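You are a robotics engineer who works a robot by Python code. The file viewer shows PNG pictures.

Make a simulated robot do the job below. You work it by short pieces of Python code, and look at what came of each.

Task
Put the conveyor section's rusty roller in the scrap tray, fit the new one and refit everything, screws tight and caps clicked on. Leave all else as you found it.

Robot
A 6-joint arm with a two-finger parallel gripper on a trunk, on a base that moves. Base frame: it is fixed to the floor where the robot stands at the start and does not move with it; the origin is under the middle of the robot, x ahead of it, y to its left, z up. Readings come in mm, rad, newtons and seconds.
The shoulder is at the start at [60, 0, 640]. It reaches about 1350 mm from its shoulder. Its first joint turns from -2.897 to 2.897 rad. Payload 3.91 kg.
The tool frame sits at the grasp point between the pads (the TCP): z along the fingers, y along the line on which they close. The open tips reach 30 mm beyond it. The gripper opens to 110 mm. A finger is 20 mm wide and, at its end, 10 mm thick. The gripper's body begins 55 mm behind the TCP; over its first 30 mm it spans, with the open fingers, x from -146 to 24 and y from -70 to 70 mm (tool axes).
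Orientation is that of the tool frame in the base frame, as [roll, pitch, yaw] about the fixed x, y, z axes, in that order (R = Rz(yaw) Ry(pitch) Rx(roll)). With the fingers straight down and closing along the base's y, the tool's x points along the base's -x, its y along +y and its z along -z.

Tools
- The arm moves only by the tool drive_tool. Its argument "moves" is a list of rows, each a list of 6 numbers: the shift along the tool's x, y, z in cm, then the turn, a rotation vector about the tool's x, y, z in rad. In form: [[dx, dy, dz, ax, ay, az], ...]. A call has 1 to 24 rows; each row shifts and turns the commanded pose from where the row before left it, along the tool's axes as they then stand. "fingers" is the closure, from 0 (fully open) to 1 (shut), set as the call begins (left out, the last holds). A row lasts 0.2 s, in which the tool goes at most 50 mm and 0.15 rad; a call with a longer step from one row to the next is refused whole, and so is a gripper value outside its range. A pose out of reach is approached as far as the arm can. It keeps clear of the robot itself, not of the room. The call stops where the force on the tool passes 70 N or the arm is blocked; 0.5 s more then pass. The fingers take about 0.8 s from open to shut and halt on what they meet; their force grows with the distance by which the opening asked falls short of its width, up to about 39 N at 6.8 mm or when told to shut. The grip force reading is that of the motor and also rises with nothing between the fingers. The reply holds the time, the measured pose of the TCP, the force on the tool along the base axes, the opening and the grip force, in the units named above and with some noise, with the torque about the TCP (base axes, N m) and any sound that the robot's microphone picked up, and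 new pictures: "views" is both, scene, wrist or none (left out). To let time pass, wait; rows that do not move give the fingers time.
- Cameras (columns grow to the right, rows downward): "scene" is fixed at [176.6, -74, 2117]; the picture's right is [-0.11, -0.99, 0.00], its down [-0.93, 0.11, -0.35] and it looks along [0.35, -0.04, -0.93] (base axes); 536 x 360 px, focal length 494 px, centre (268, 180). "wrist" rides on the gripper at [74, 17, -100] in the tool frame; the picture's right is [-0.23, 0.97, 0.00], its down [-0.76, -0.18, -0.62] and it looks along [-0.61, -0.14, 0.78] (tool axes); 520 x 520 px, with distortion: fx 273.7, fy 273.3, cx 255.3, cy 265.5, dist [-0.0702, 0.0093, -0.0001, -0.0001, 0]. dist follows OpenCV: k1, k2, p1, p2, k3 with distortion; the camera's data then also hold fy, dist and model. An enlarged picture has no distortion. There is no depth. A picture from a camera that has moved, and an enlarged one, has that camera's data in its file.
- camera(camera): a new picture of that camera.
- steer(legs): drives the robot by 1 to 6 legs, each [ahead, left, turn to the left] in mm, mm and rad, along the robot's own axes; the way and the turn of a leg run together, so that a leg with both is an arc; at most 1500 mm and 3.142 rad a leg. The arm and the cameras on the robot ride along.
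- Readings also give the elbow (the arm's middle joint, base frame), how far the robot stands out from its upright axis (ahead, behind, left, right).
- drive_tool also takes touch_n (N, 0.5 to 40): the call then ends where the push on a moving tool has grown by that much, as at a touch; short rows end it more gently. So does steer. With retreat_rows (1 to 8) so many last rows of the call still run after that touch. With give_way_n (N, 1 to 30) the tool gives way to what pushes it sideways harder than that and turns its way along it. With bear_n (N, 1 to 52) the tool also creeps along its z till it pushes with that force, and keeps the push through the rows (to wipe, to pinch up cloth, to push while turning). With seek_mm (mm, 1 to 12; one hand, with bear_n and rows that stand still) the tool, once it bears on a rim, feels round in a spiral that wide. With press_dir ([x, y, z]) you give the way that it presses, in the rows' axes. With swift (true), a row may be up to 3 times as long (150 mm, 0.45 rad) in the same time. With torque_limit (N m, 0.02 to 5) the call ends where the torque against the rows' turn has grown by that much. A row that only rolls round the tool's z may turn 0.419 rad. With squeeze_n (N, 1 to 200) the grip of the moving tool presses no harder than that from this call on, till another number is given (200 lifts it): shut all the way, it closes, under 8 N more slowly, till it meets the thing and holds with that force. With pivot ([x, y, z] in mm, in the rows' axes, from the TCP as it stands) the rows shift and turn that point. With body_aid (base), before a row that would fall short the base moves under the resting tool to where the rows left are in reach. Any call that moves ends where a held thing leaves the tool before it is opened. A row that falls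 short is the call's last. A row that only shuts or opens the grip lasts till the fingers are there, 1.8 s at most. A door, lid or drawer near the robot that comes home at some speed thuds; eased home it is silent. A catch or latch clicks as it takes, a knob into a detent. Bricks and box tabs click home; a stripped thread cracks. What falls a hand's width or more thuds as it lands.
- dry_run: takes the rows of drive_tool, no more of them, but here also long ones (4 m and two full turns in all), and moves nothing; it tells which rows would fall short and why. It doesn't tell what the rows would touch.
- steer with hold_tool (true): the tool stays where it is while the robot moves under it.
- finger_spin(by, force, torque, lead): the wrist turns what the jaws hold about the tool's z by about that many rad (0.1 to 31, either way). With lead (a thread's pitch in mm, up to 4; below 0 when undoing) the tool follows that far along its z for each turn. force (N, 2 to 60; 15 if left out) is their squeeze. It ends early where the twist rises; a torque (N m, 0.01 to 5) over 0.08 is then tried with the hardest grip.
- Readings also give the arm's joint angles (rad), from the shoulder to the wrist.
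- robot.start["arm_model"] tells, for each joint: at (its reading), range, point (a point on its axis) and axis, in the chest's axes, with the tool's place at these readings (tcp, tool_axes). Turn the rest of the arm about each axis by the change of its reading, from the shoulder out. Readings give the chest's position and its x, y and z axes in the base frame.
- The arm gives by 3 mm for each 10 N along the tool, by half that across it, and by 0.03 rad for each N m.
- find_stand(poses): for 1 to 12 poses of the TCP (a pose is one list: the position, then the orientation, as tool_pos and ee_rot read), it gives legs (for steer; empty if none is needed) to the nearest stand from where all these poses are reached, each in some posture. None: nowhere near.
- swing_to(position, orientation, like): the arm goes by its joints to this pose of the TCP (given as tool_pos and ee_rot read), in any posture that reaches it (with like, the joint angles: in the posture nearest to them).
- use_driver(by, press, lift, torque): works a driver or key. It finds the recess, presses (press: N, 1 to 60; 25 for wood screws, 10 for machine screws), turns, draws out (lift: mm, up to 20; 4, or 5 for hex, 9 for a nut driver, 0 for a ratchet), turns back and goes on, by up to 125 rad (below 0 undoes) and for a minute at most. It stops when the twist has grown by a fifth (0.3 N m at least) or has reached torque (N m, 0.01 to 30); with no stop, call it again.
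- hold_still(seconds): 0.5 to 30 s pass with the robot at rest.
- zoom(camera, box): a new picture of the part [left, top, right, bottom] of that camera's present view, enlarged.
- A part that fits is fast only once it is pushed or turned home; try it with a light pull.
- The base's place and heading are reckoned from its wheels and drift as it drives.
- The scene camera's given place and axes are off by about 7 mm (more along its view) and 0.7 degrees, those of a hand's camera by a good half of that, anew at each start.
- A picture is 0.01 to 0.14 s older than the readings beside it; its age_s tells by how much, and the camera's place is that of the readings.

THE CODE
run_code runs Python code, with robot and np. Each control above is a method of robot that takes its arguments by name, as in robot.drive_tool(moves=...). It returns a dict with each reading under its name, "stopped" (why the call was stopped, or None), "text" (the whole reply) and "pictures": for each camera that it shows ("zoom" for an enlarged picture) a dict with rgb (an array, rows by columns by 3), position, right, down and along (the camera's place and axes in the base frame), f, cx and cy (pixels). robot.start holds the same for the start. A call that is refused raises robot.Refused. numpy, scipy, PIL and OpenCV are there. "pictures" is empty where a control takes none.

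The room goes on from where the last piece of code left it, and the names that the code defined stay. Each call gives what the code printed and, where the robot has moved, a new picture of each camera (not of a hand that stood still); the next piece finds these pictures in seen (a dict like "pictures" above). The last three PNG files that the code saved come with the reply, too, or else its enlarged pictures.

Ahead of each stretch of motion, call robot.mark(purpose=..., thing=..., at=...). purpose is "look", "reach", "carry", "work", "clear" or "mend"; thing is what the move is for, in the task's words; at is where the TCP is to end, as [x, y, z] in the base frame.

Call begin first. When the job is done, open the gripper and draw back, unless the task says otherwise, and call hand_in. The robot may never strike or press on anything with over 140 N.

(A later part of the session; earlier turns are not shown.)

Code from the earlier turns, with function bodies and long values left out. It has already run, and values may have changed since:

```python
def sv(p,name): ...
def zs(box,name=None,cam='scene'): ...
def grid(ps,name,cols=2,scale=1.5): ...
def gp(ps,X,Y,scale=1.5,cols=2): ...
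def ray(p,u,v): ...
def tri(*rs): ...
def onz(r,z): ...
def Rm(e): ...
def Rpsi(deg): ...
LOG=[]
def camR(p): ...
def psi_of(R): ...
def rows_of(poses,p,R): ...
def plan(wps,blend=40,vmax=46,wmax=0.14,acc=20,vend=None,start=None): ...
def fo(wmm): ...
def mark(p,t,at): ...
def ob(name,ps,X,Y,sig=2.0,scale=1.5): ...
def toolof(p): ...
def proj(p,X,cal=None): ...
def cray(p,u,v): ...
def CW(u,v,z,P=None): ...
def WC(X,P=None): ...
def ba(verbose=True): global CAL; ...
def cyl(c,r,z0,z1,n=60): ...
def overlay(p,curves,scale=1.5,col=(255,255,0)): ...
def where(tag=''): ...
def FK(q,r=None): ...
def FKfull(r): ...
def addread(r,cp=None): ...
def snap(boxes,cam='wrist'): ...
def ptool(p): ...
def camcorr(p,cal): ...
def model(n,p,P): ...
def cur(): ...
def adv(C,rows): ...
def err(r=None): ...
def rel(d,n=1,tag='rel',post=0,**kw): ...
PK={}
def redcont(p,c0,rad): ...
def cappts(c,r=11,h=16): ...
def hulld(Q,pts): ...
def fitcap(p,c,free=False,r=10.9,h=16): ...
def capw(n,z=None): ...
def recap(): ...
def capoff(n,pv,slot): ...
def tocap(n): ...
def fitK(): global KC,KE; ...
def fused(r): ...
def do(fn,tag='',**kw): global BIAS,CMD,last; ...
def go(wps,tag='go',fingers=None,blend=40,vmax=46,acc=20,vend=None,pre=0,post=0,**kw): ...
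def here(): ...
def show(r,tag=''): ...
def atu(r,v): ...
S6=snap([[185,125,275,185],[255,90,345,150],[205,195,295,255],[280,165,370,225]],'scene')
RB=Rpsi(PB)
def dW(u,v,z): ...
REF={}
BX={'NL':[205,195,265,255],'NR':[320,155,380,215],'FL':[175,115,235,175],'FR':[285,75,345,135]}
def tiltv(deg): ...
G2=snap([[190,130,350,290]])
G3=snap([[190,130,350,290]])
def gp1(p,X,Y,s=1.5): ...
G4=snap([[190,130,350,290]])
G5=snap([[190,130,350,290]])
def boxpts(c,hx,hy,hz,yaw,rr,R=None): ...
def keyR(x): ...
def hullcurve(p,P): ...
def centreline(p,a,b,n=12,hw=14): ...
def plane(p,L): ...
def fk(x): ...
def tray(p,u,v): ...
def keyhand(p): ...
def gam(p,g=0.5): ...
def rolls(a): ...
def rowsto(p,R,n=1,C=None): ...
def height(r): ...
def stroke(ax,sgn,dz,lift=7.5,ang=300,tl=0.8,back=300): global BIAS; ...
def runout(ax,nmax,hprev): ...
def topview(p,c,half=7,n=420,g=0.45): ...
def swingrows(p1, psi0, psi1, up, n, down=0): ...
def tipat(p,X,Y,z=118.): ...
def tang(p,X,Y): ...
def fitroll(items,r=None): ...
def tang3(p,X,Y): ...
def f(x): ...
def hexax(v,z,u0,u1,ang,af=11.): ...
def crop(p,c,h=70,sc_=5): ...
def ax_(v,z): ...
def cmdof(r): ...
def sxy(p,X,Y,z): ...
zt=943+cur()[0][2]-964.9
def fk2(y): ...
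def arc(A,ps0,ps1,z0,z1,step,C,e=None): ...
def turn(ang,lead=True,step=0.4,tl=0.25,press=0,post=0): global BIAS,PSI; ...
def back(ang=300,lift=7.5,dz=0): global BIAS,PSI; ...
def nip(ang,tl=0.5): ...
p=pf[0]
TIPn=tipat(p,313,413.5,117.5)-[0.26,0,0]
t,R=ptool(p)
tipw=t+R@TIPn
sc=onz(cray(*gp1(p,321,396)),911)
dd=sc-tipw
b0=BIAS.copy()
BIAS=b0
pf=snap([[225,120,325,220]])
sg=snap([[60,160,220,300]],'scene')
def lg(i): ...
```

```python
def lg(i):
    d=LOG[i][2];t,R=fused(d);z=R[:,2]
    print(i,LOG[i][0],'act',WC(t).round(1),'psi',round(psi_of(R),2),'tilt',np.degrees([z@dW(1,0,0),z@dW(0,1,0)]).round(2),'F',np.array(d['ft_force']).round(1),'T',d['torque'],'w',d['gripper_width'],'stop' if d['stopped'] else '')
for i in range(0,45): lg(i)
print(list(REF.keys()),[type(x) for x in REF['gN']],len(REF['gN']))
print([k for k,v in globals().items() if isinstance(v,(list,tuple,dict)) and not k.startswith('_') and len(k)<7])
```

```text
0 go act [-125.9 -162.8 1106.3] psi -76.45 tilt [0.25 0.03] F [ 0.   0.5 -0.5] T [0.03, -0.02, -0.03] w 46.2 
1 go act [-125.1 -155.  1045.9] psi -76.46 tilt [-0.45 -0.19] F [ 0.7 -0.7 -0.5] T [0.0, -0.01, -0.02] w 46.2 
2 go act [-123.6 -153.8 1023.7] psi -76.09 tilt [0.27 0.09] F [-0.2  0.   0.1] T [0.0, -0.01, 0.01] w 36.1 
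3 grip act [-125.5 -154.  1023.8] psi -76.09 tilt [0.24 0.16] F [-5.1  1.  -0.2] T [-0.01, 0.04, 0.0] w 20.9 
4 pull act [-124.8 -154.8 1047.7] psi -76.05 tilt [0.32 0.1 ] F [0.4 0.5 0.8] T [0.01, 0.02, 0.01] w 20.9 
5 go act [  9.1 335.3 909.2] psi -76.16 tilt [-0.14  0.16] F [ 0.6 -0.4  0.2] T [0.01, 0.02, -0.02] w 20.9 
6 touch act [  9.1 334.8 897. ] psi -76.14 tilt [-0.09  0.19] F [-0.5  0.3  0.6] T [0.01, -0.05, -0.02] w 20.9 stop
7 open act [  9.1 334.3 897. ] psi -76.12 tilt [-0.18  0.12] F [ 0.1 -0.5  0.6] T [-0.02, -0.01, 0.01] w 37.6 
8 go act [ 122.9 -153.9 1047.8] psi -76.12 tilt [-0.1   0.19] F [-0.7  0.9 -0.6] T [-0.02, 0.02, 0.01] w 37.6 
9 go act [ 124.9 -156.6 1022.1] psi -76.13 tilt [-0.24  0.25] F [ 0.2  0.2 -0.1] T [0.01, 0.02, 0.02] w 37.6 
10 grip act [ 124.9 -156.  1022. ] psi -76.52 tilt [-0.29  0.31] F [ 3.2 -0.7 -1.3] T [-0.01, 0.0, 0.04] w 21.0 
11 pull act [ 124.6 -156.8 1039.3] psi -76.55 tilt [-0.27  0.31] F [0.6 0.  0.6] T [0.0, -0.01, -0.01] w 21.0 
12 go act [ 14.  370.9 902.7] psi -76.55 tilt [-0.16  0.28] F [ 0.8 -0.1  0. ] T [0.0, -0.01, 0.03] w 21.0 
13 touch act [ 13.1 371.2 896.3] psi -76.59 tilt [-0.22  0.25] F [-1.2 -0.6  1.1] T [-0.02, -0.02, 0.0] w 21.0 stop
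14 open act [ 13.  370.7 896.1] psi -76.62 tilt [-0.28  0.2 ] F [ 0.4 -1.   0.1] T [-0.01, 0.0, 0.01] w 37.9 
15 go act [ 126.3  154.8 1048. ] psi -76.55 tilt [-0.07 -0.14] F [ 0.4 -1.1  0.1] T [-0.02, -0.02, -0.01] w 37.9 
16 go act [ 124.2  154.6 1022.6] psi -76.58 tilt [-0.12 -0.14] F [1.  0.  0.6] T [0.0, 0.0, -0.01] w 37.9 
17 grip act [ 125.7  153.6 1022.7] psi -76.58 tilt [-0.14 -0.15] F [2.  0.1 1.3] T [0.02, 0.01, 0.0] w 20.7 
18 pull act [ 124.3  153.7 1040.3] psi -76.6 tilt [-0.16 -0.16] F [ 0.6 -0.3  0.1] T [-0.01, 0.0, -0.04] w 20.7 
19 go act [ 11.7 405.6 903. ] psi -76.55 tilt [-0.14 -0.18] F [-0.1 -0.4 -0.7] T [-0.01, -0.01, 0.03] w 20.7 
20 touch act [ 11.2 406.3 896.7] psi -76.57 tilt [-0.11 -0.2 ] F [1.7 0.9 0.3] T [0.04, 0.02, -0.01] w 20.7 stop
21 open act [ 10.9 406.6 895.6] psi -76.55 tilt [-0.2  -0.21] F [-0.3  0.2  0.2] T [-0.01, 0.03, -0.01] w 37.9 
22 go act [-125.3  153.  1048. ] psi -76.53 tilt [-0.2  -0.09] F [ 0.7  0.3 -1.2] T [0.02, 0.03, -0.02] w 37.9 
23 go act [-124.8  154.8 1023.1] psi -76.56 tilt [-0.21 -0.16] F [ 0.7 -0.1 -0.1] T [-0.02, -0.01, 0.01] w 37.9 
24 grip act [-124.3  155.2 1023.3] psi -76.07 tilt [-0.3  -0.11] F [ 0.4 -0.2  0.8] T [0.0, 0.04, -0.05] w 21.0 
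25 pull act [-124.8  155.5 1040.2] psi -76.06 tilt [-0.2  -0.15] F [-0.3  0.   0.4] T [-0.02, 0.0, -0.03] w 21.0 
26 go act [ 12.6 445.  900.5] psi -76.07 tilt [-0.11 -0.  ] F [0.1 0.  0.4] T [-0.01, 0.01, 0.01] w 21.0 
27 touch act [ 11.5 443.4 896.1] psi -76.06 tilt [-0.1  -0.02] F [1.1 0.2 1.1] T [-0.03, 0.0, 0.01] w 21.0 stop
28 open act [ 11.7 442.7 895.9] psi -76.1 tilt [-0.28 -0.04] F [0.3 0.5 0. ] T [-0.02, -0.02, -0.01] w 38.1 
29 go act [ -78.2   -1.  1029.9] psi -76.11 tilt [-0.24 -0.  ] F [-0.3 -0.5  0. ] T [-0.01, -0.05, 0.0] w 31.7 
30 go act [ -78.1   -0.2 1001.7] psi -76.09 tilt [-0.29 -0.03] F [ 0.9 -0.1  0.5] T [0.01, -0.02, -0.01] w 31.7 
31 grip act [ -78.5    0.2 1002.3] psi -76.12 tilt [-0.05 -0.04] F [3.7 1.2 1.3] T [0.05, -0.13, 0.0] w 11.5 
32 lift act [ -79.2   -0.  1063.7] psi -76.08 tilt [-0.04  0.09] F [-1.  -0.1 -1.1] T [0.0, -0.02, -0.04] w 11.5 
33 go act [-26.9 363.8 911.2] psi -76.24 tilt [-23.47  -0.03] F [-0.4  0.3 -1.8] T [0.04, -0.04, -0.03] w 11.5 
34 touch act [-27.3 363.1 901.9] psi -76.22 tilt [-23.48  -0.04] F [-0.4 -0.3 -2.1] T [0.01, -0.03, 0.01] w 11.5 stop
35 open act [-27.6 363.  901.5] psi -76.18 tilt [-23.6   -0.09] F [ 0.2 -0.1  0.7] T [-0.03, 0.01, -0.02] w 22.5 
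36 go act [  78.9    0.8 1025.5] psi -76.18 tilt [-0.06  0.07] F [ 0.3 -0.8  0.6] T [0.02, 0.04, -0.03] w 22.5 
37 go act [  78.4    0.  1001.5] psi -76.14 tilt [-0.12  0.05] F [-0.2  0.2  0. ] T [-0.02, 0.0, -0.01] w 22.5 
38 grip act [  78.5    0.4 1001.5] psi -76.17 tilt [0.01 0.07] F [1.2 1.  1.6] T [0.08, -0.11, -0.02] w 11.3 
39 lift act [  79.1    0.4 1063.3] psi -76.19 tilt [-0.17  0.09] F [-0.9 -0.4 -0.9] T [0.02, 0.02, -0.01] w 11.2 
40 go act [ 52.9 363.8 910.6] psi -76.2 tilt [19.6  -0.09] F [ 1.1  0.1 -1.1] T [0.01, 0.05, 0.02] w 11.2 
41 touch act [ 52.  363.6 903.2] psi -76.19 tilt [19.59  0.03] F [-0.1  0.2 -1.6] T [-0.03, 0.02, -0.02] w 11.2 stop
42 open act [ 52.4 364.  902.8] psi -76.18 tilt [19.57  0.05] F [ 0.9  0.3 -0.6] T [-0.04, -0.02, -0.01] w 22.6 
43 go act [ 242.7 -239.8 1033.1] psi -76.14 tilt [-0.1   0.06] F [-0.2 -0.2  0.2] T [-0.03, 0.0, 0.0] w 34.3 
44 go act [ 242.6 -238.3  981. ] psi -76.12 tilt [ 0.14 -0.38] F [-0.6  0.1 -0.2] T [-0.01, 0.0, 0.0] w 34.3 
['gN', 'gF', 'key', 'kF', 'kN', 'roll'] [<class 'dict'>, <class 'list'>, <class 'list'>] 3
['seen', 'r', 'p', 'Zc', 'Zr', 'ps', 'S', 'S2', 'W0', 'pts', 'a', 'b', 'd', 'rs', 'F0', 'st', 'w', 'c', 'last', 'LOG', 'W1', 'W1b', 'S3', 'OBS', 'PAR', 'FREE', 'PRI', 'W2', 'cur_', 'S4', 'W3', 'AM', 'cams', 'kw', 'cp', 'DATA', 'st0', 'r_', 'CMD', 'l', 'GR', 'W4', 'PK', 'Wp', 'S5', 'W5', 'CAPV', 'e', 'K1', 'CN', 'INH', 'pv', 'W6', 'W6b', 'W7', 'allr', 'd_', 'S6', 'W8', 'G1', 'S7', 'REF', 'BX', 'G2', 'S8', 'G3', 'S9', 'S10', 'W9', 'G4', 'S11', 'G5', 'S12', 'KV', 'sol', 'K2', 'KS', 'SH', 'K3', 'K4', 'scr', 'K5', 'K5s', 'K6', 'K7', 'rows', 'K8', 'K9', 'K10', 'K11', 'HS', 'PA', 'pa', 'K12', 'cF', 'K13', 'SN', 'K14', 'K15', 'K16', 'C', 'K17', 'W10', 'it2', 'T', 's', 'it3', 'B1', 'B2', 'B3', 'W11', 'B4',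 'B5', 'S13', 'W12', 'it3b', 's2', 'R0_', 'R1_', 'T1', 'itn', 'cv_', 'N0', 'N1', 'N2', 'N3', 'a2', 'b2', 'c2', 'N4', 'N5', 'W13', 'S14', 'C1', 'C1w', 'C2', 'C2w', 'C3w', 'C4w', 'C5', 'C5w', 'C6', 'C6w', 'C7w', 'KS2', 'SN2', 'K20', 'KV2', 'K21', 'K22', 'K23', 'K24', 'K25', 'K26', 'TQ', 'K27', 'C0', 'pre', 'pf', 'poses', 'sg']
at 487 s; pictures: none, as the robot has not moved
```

```python
for n in ['G1','G2','G3','G4','G5','S6','S7','S8','S9','S10','S11','S12','W8','W9']:
    v=globals()[n];print(n,len(v) if isinstance(v,list) else 'dict',[(q.get('cam'),q['rgb'].shape,round(q['f']), round(q['rd']['clock']) if 'rd' in q else None) for q in (v if isinstance(v,list) else [v])])
print([(q.get('cam'),q['rgb'].shape) for q in REF['gN'][1]],[(q.get('cam'),q['rgb'].shape) for q in REF['gN'][2]])
grid(REF['gN'][1]+REF['gF'][1],'a.png')
PG=snap([[60,195,120,235],[160,157,220,197],[60,255,120,295],[175,210,235,250]],'scene');grid(PG,'b.png')
grid(REF['gN'][2]+REF['gF'][2],'c.png')
```

```text
G1 1 [('wrist', (520, 520, 3), 868, 61)]
G2 1 [('wrist', (520, 520, 3), 868, 70)]
G3 1 [('wrist', (520, 520, 3), 868, 70)]
G4 1 [('wrist', (520, 520, 3), 868, 85)]
G5 1 [('wrist', (520, 520, 3), 868, 86)]
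S6 4 [('scene', (360, 536, 3), 2945, None), ('scene', (360, 536, 3), 2945, None), ('scene', (360, 536, 3), 2945, None), ('scene', (360, 536, 3), 2945, None)]
S7 2 [('scene', (360, 536, 3), 2967, None), ('scene', (360, 536, 3), 2967, None)]
S8 2 [('scene', (360, 536, 3), 2967, None), ('scene', (360, 536, 3), 2967, None)]
S9 2 [('scene', (360, 536, 3), 2967, None), ('scene', (360, 536, 3), 2967, None)]
S10 2 [('scene', (360, 536, 3), 2967, None), ('scene', (360, 536, 3), 2967, None)]
S11 2 [('scene', (360, 536, 3), 2967, None), ('scene', (360, 536, 3), 2967, None)]
S12 2 [('scene', (360, 536, 3), 2967, None), ('scene', (360, 536, 3), 2967, None)]
W8 2 [('wrist', (520, 520, 3), 868, 59), ('wrist', (520, 520, 3), 642, 59)]
W9 1 [('wrist', (520, 520, 3), 868, 74)]
[('scene', (360, 536, 3)), ('scene', (360, 536, 3))] [('wrist', (520, 520, 3))]
at 487 s; pictures: a.png, b.png, c.png
```

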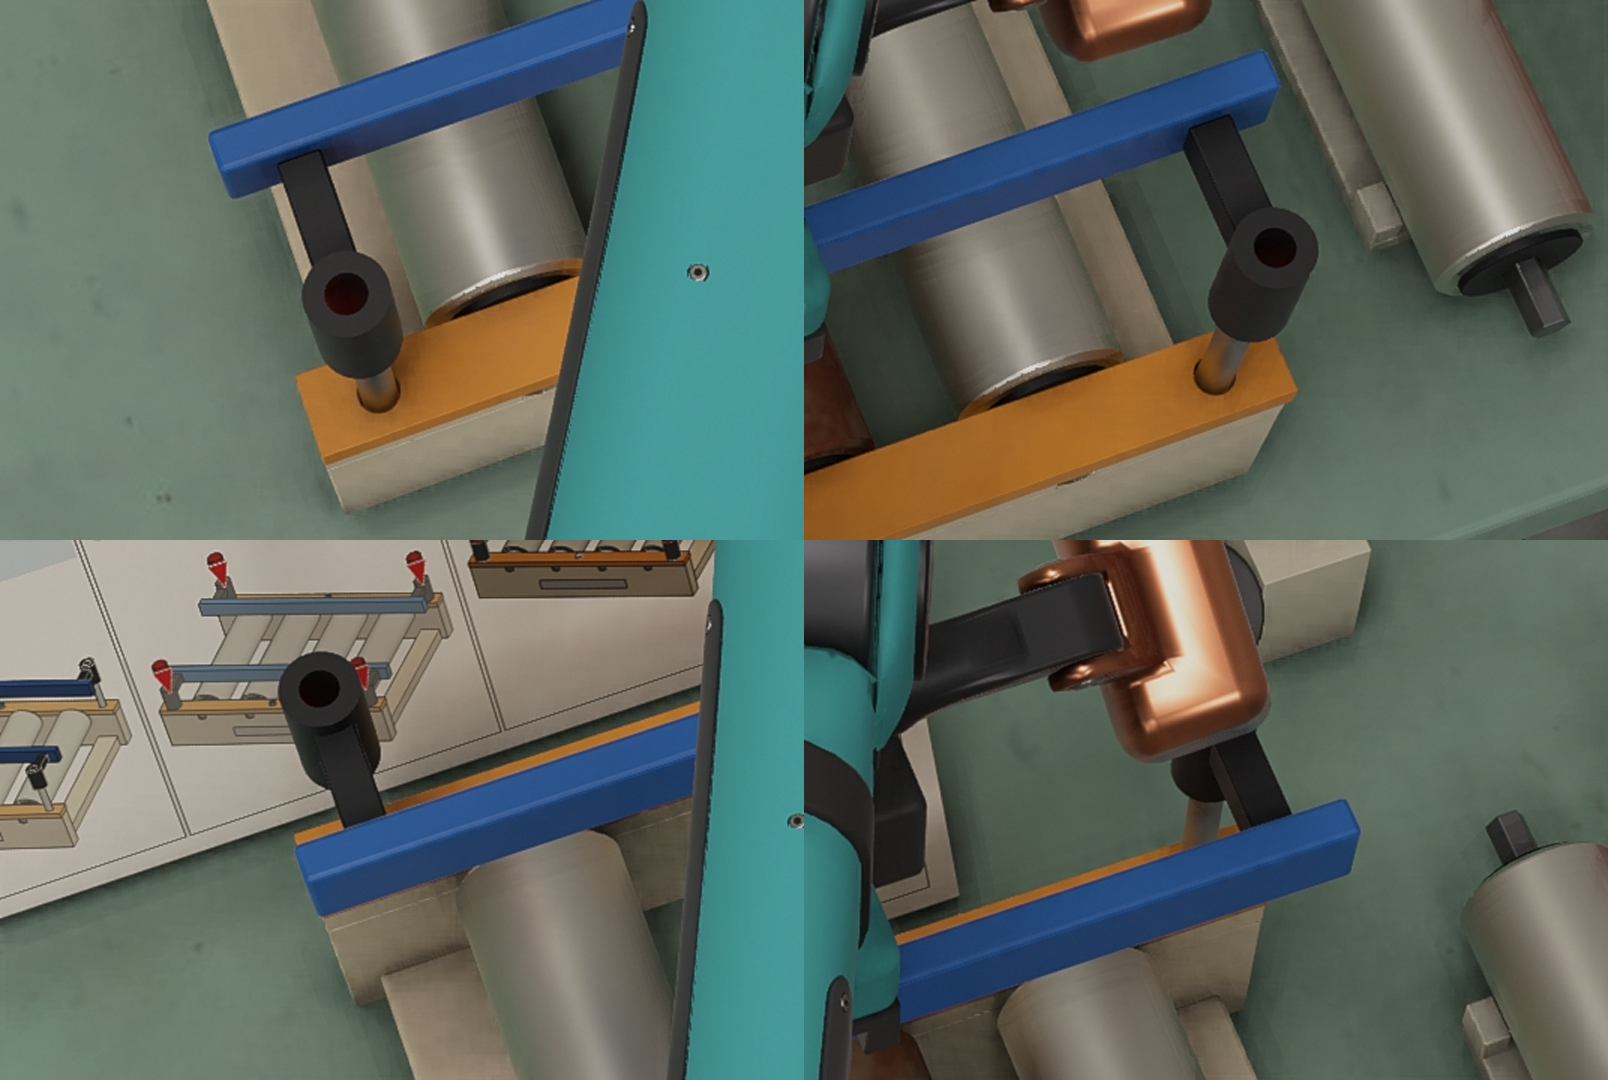

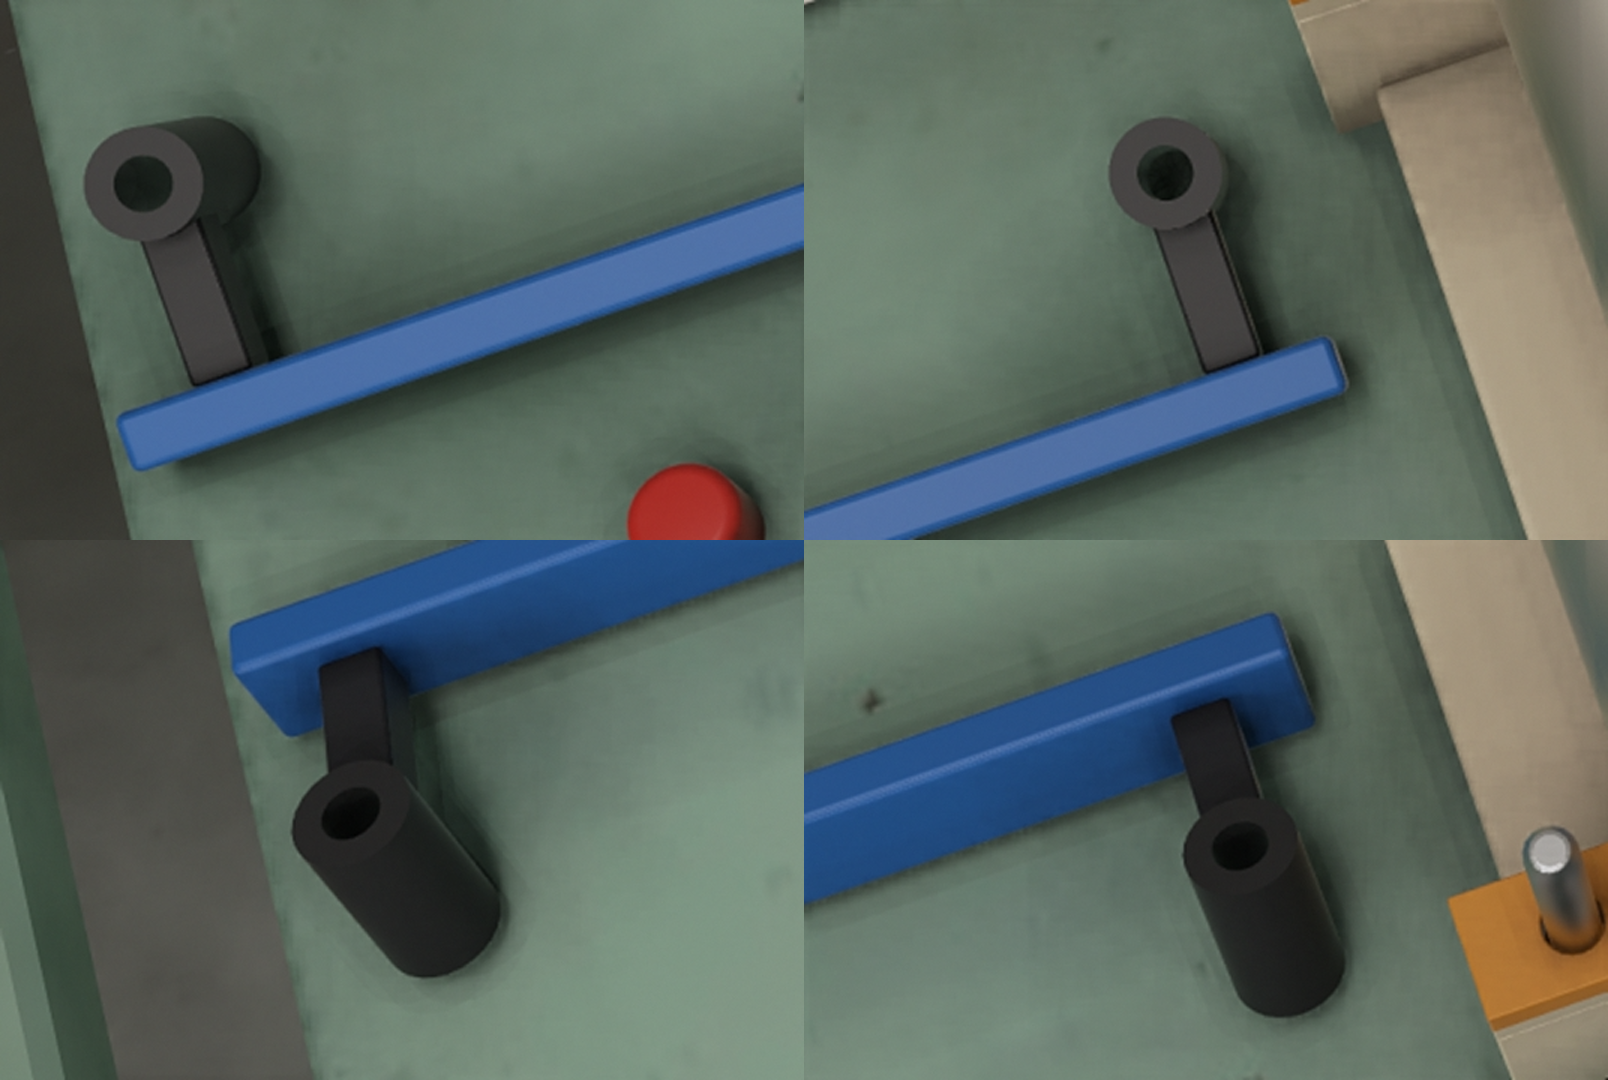

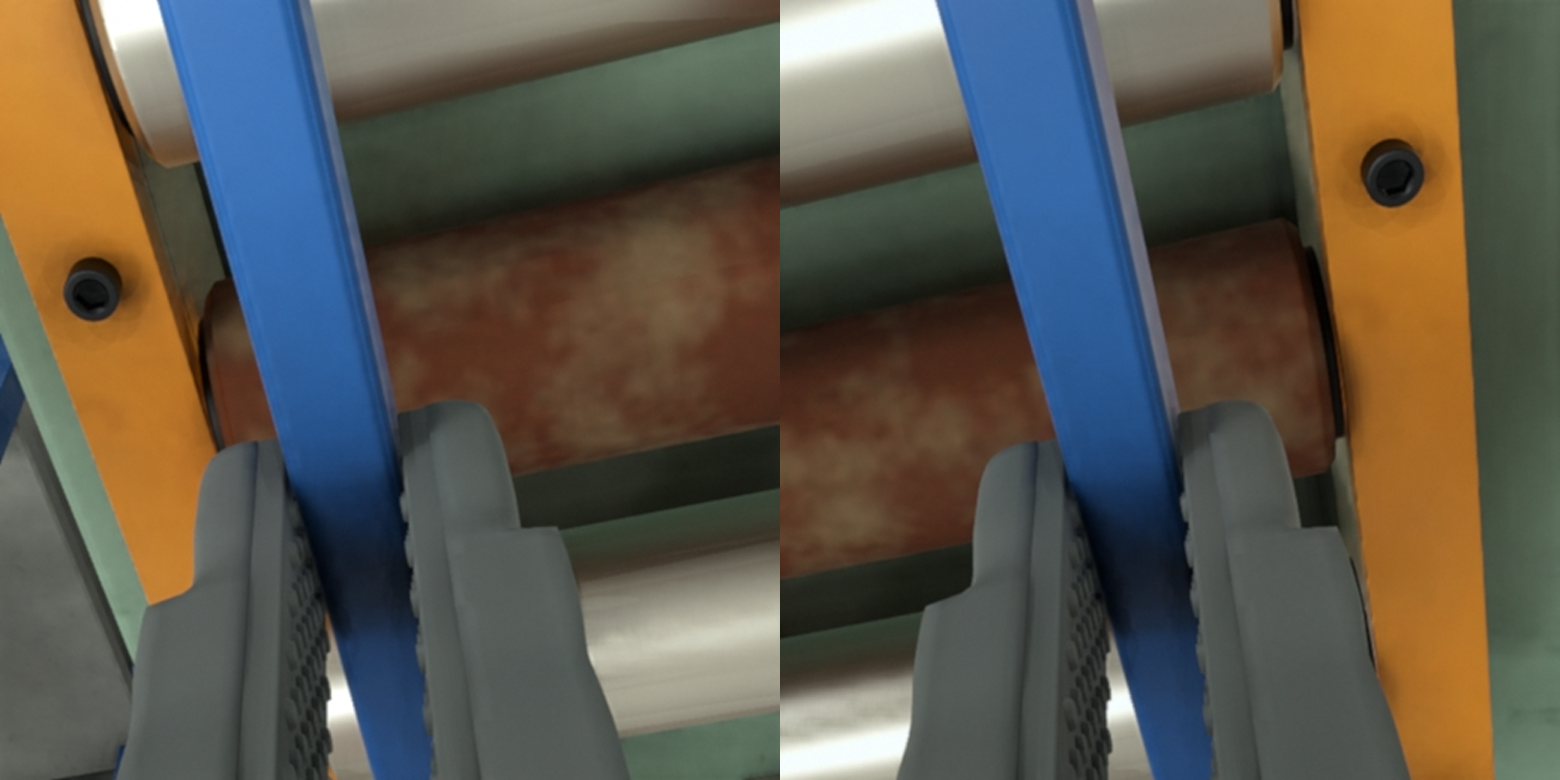

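```python
print('far',sxy(PG[0],143,183,904),sxy(PG[1],361,172,904))
print('near',sxy(PG[2],351,272,904),sxy(PG[3],436,305,904))
zt=1063.5-15.5
print('refN',sxy(REF['gN'][1][0],346,293,zt),sxy(REF['gN'][1][1],1274-804,248,zt))
print('refF',sxy(REF['gF'][1][0],319,689-540,zt))
print('post NL',sxy(PG[3],1549-804,850-540,996))
grid(S6,'a.png');grid(G2+G3+G4+G5,'b.png',scale=1.0)
```

```text
Traceback (most recent call last):
  File "code107", line 1, in <module>
    print('far',sxy(PG[0],143,183,904),sxy(PG[1],361,172,904))
                ~~~^^^^^^^^^^^^^^^^^^^
  File "code72", line 2, in sxy
    def sxy(p,X,Y,z): return WC(onz(cray(*gp1(p,X,Y)),z))[:2]
                                    ~~~~^^^^^^^^^^^^^
  File "code11", line 21, in cray
    o,d=ray(p,u,v); o2,R2=camcorr(p,CAL); Rc=camR(p)
                          ~~~~~~~^^^^^^^
  File "code17", line 61, in camcorr
    k=cal[6:12] if np.linalg.norm(o-sc['position'])<1 else cal[0:6]
                                    ~~^^^^^^^^^^^^
IndexError: only integers, slices (`:`), ellipsis (`...`), numpy.newaxis (`None`) and integer or boolean arrays are valid indices
at 487 s; pictures: none, as the robot has not moved
```

```python
sc=robot.start['pictures']['scene']
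print('far',sxy(PG[0],143,183,904),sxy(PG[1],361,172,904))
print('near',sxy(PG[2],351,272,904),sxy(PG[3],436,305,904))
zt=1063.5-15.5
print('refN',sxy(REF['gN'][1][0],346,293,zt),sxy(REF['gN'][1][1],1274-804,248,zt))
print('refF',sxy(REF['gF'][1][0],319,689-540,zt))
print('post NL',sxy(PG[3],1549-804,850-540,996))
grid(S6,'a.png');grid(G2+G3+G4+G5,'b.png',scale=1.0)
```

```text
far [100.64 518.82] [100.83 208.66]
near [-79.81 518.71] [-79.54 208.68]
refN [-125.52  155.27] [-125.74 -154.46]
refF [124.85 155.2 ]
post NL [-124.77  155.1 ]
at 487 s; pictures: a.png, b.png
```

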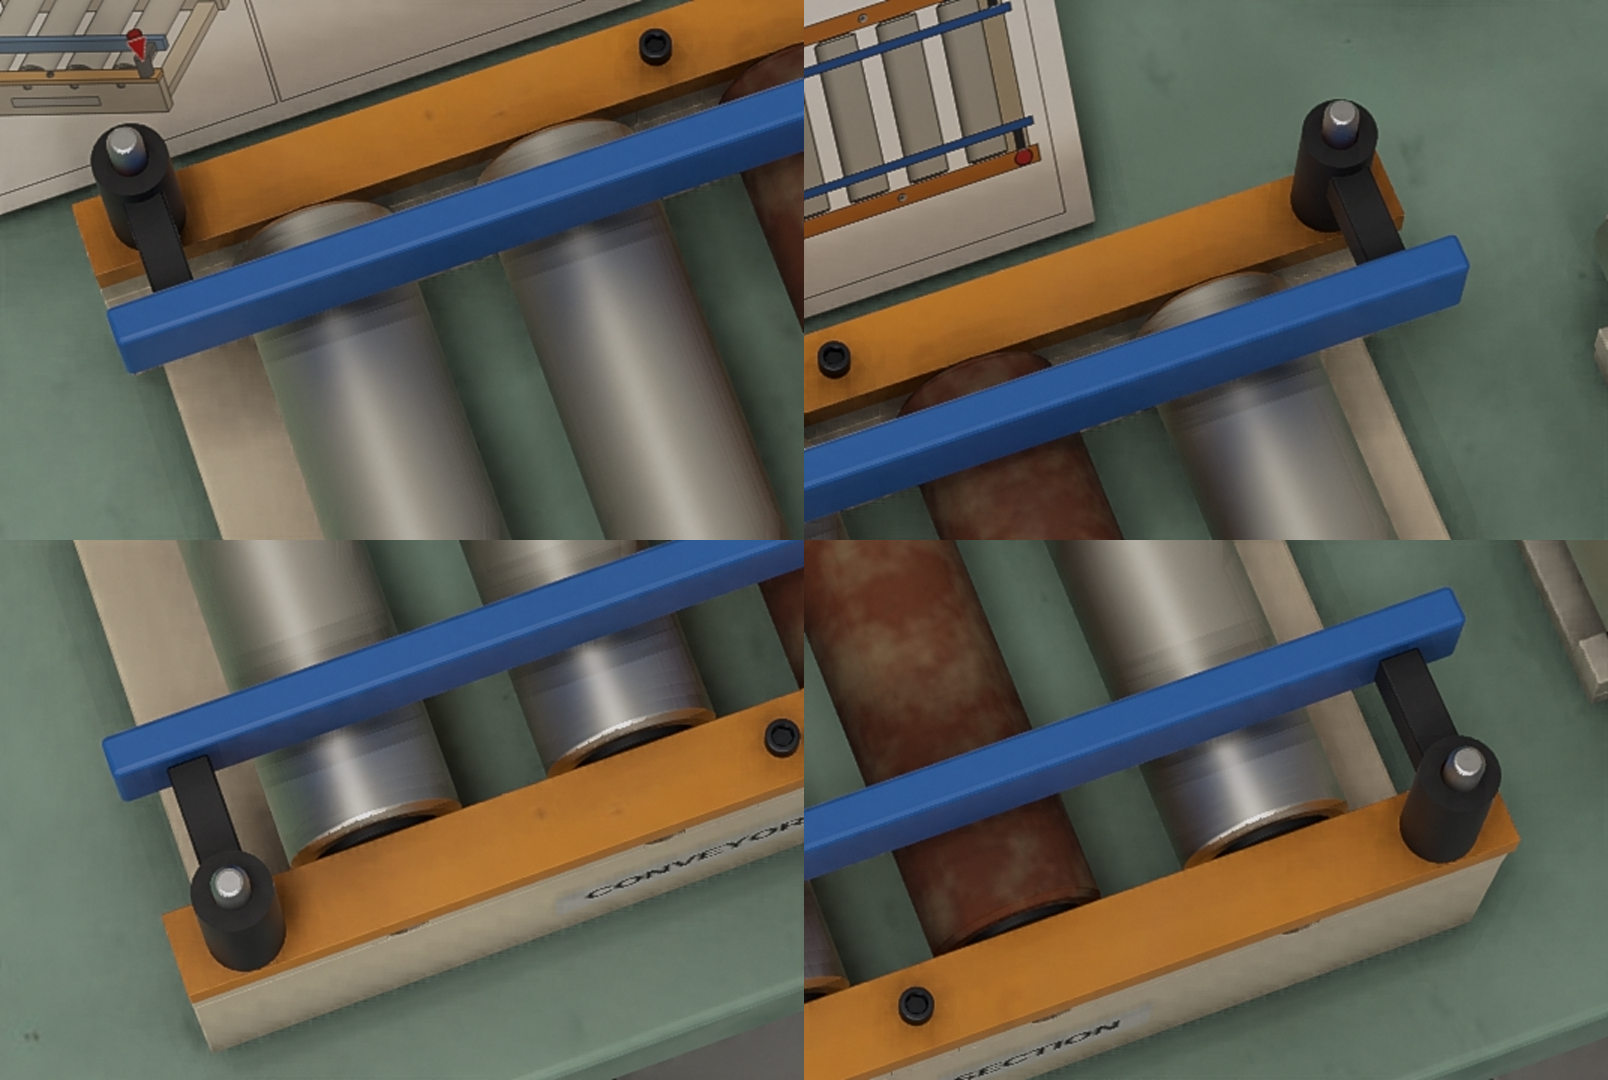

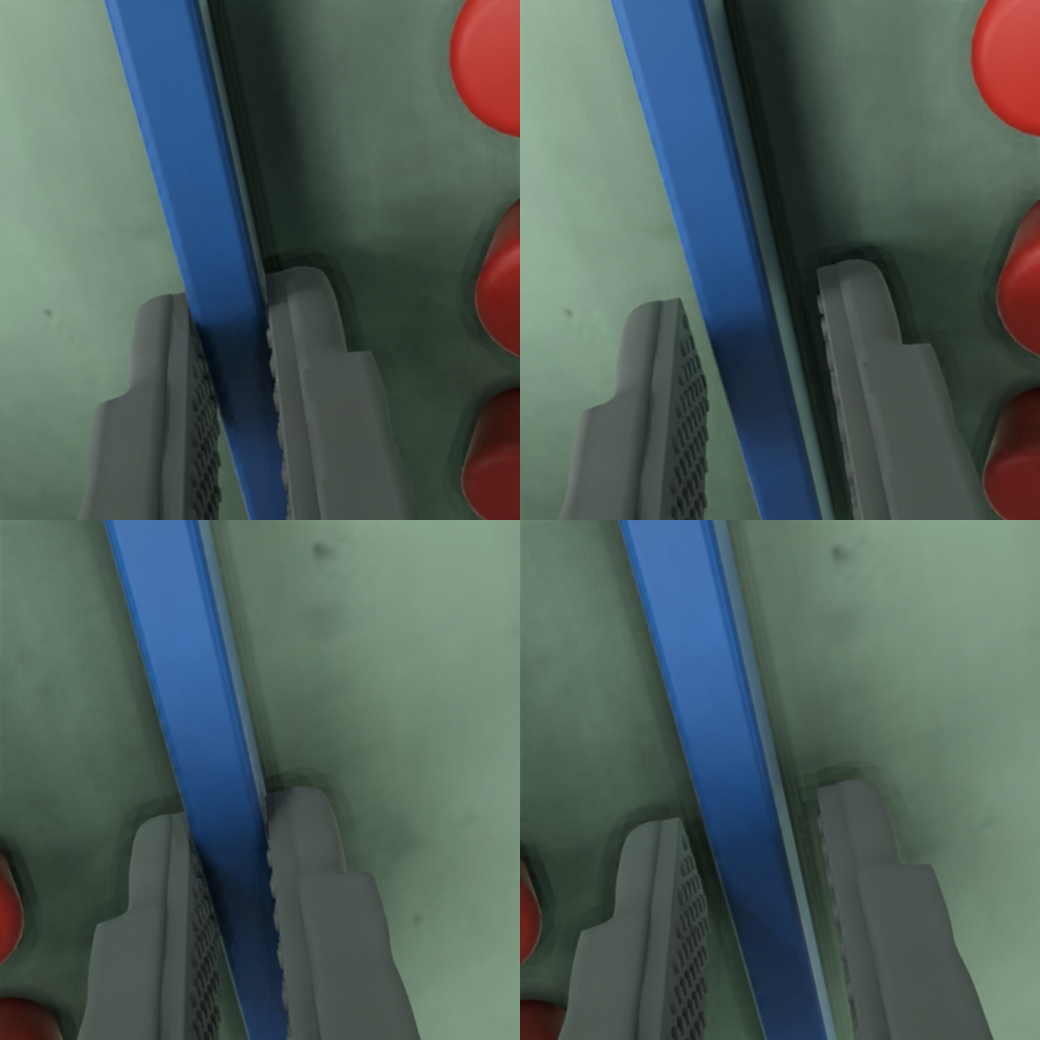

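```python
mark('clear','hex key',here()+[0,0,70])
r=do(robot.drive_tool,'open',moves=[[0.]*6],fingers=fo(35))
RF=tiltv(-19.8);gF=CW(51.9,364.0,903.0);ax=RF[:,2]
print(np.degrees(ax@dW(1,0,0)))
mark('reach','far guide',gF)
p0=here()
r=go([(p0+[0,0,85],RB),(CW(60,250,1062),tiltv(-12)),(gF-ax*120,RF),(gF-ax*30,RF)],blend=[22,60,50],vend=12)
pf=snap([[190,130,350,290]]);ks=snap([[300,55,350,100]],'scene');grid(pf+ks,'a.png')
```

```text
open t 487.2 xyz [ 916.4 -302.6  979.5] uv [ 243.6 -237.8] psi -76.34 tilt_uv [4. 1.] Fuvz [ 0.2 -0.6  0.3] Tuvz [ 0.04  0.04 -0.03] w 35.1 0.1 stop None []
    err [-1.6  2.8  0.8] [ 1.6 -3.6 -1. ] bias [-1.1  2.3  0.5]
19.40825319109449
go t 492.6 xyz [577.2 234.  930.7] uv [ 41.5 364. ] psi -76.52 tilt_uv [336.  -1.] Fuvz [ 0.  -0.3  0.1] Tuvz [-0.01  0.   -0.03] w 35.1 0.1 stop None []
    err [-1.3  2.3 -0.1] [-0.   3.2 -4.2] bias [-1.1  2.3  0.3]
at 493 s; pictures: scene, wrist, a.png
```

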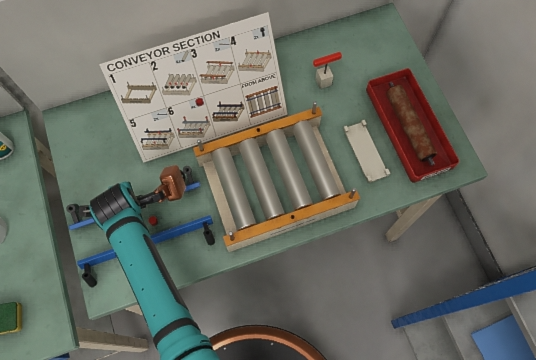

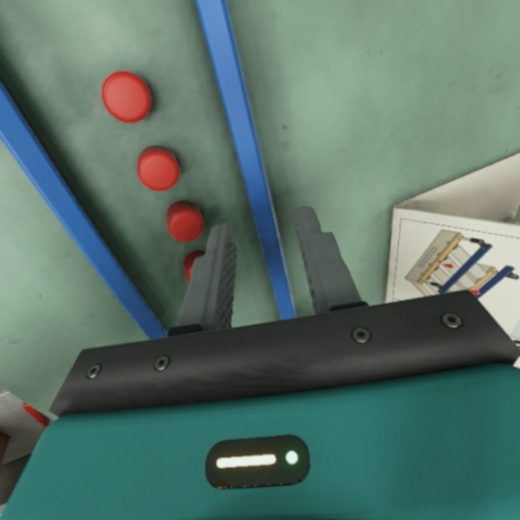

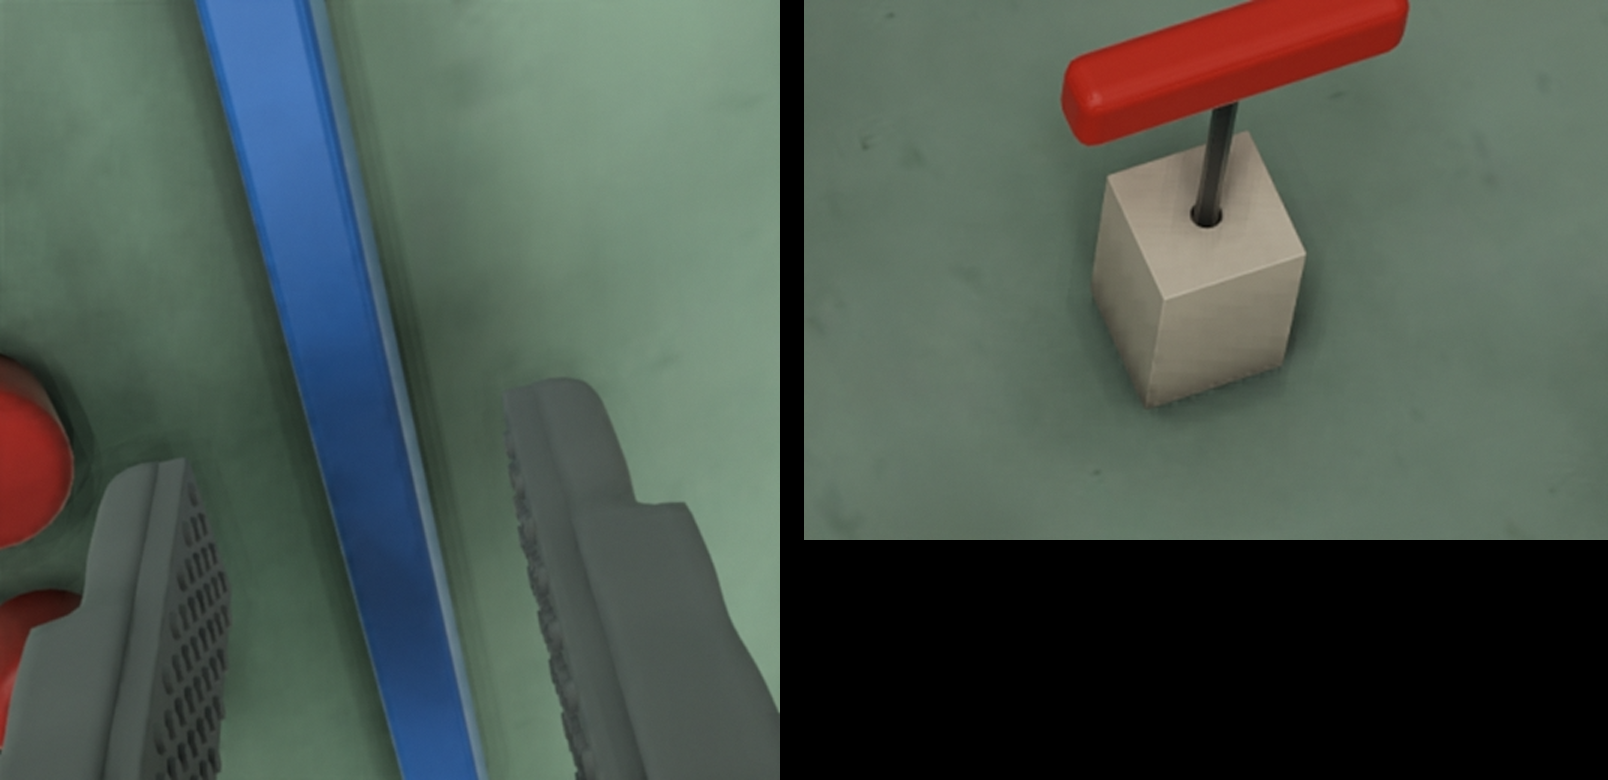

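```python
r=go([(gF,RF)],fingers=fo(22),vend=8)
pf=snap([[190,130,350,290]])
b0=BIAS.copy();r=do(robot.drive_tool,'grip',moves=[[0.]*6],fingers=1.0);BIAS=b0
pf+=snap([[190,130,350,290]]);grid(pf+G5+G4,'a.png',scale=1.0)
```

```text
go t 493.6 xyz [587.7 235.8 902.7] uv [ 52.1 363.3] psi -76.54 tilt_uv [342.  -5.] Fuvz [ 0.2  0.7 -0.4] Tuvz [-0.03  0.02 -0.02] w 22.0 0.0 stop None []
    err [-0.8  1.7 -0. ] [-2.3 -4.3 -4.6] bias [-1.   2.1  0.2]
grip t 494.2 xyz [587.5 235.6 902.7] uv [ 51.8 363.1] psi -76.50 tilt_uv [344.  -5.] Fuvz [0.4 0.2 0.6] Tuvz [ 0.01 -0.15 -0.02] w 11.2 39.0 stop None []
    err [-1.   1.4 -0. ] [-2.6 -6.8 -3.8] bias [-1.   1.9  0.1]
at 494 s; pictures: scene, wrist, a.png
```

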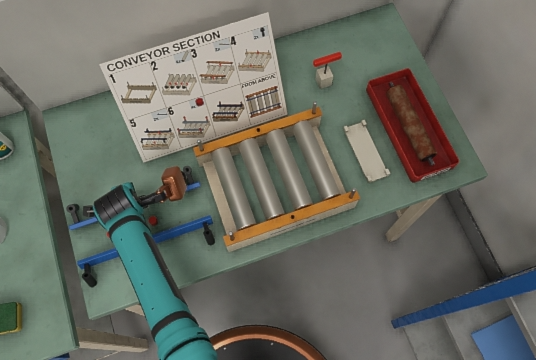

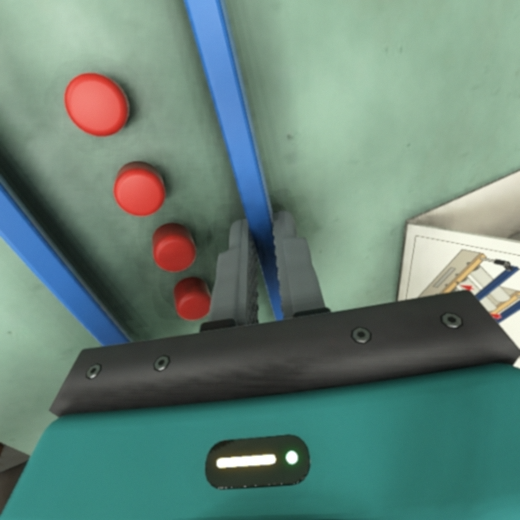

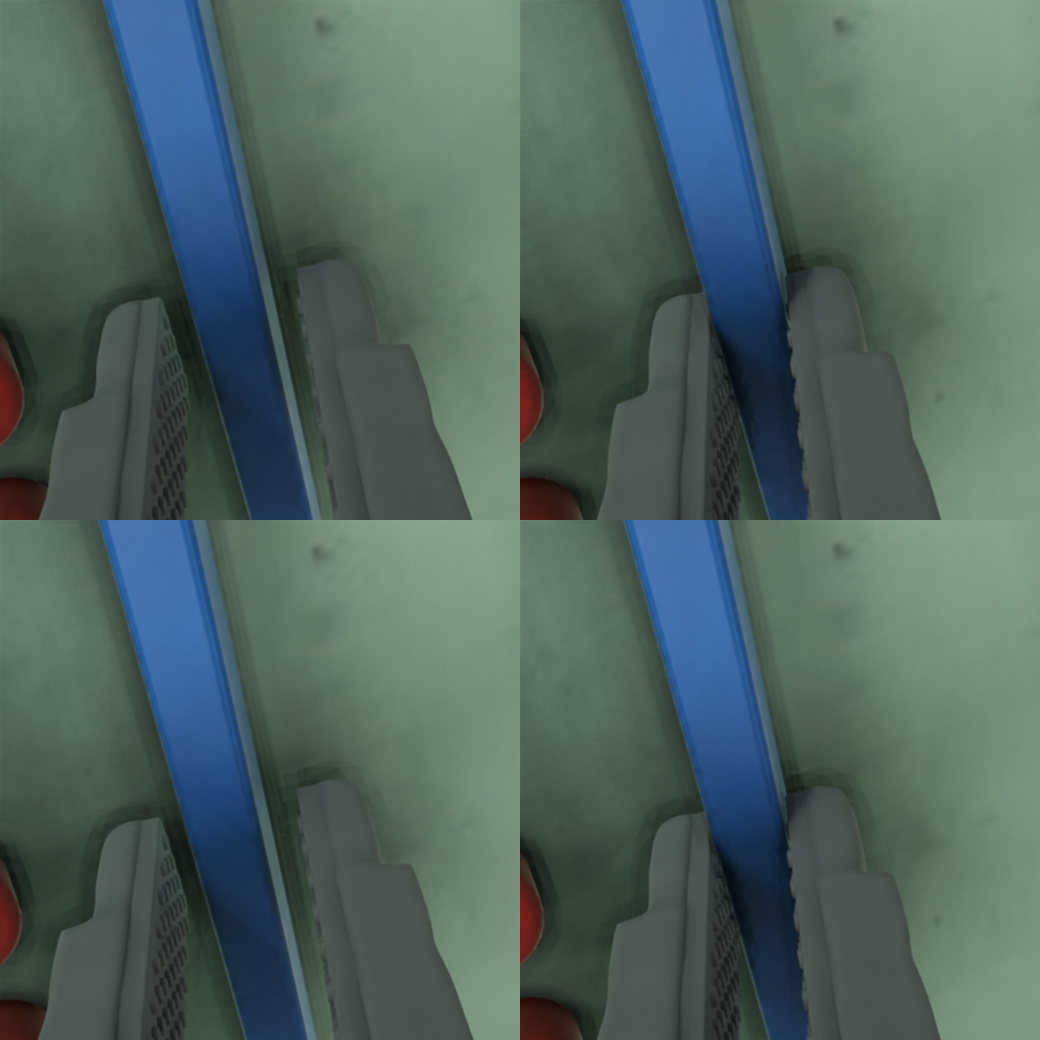

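```python
mark('carry','far guide',CW(78.7,0.4,1001.5))
p0=here()
r=go([(p0+[0,0,40],RF),(CW(68,364,1092),RB),(CW(78.7,0.0,1088),RB),(CW(78.7,0.0,1061.5),RB)],blend=[20,45,24],vend=10,post=1)
sF=snap([BX['FL'],BX['FR']],'scene');wF=snap([[190,130,350,290],[215,0,375,160]]);grid(sF+wF,'a.png')
```

```text
go t 498.4 xyz [ 700.3 -111.7 1061.5] uv [79. -1.] psi -76.19 tilt_uv [0. 2.] Fuvz [ 1.1 -0.7 -1.3] Tuvz [0.   0.01 0.01] w 11.2 38.5 stop None []
    err [-0.4  1.2  0.2] [1.8 0.3 1.6] bias [-0.8  1.8  0.2]
at 498 s; pictures: scene, wrist, a.png
```

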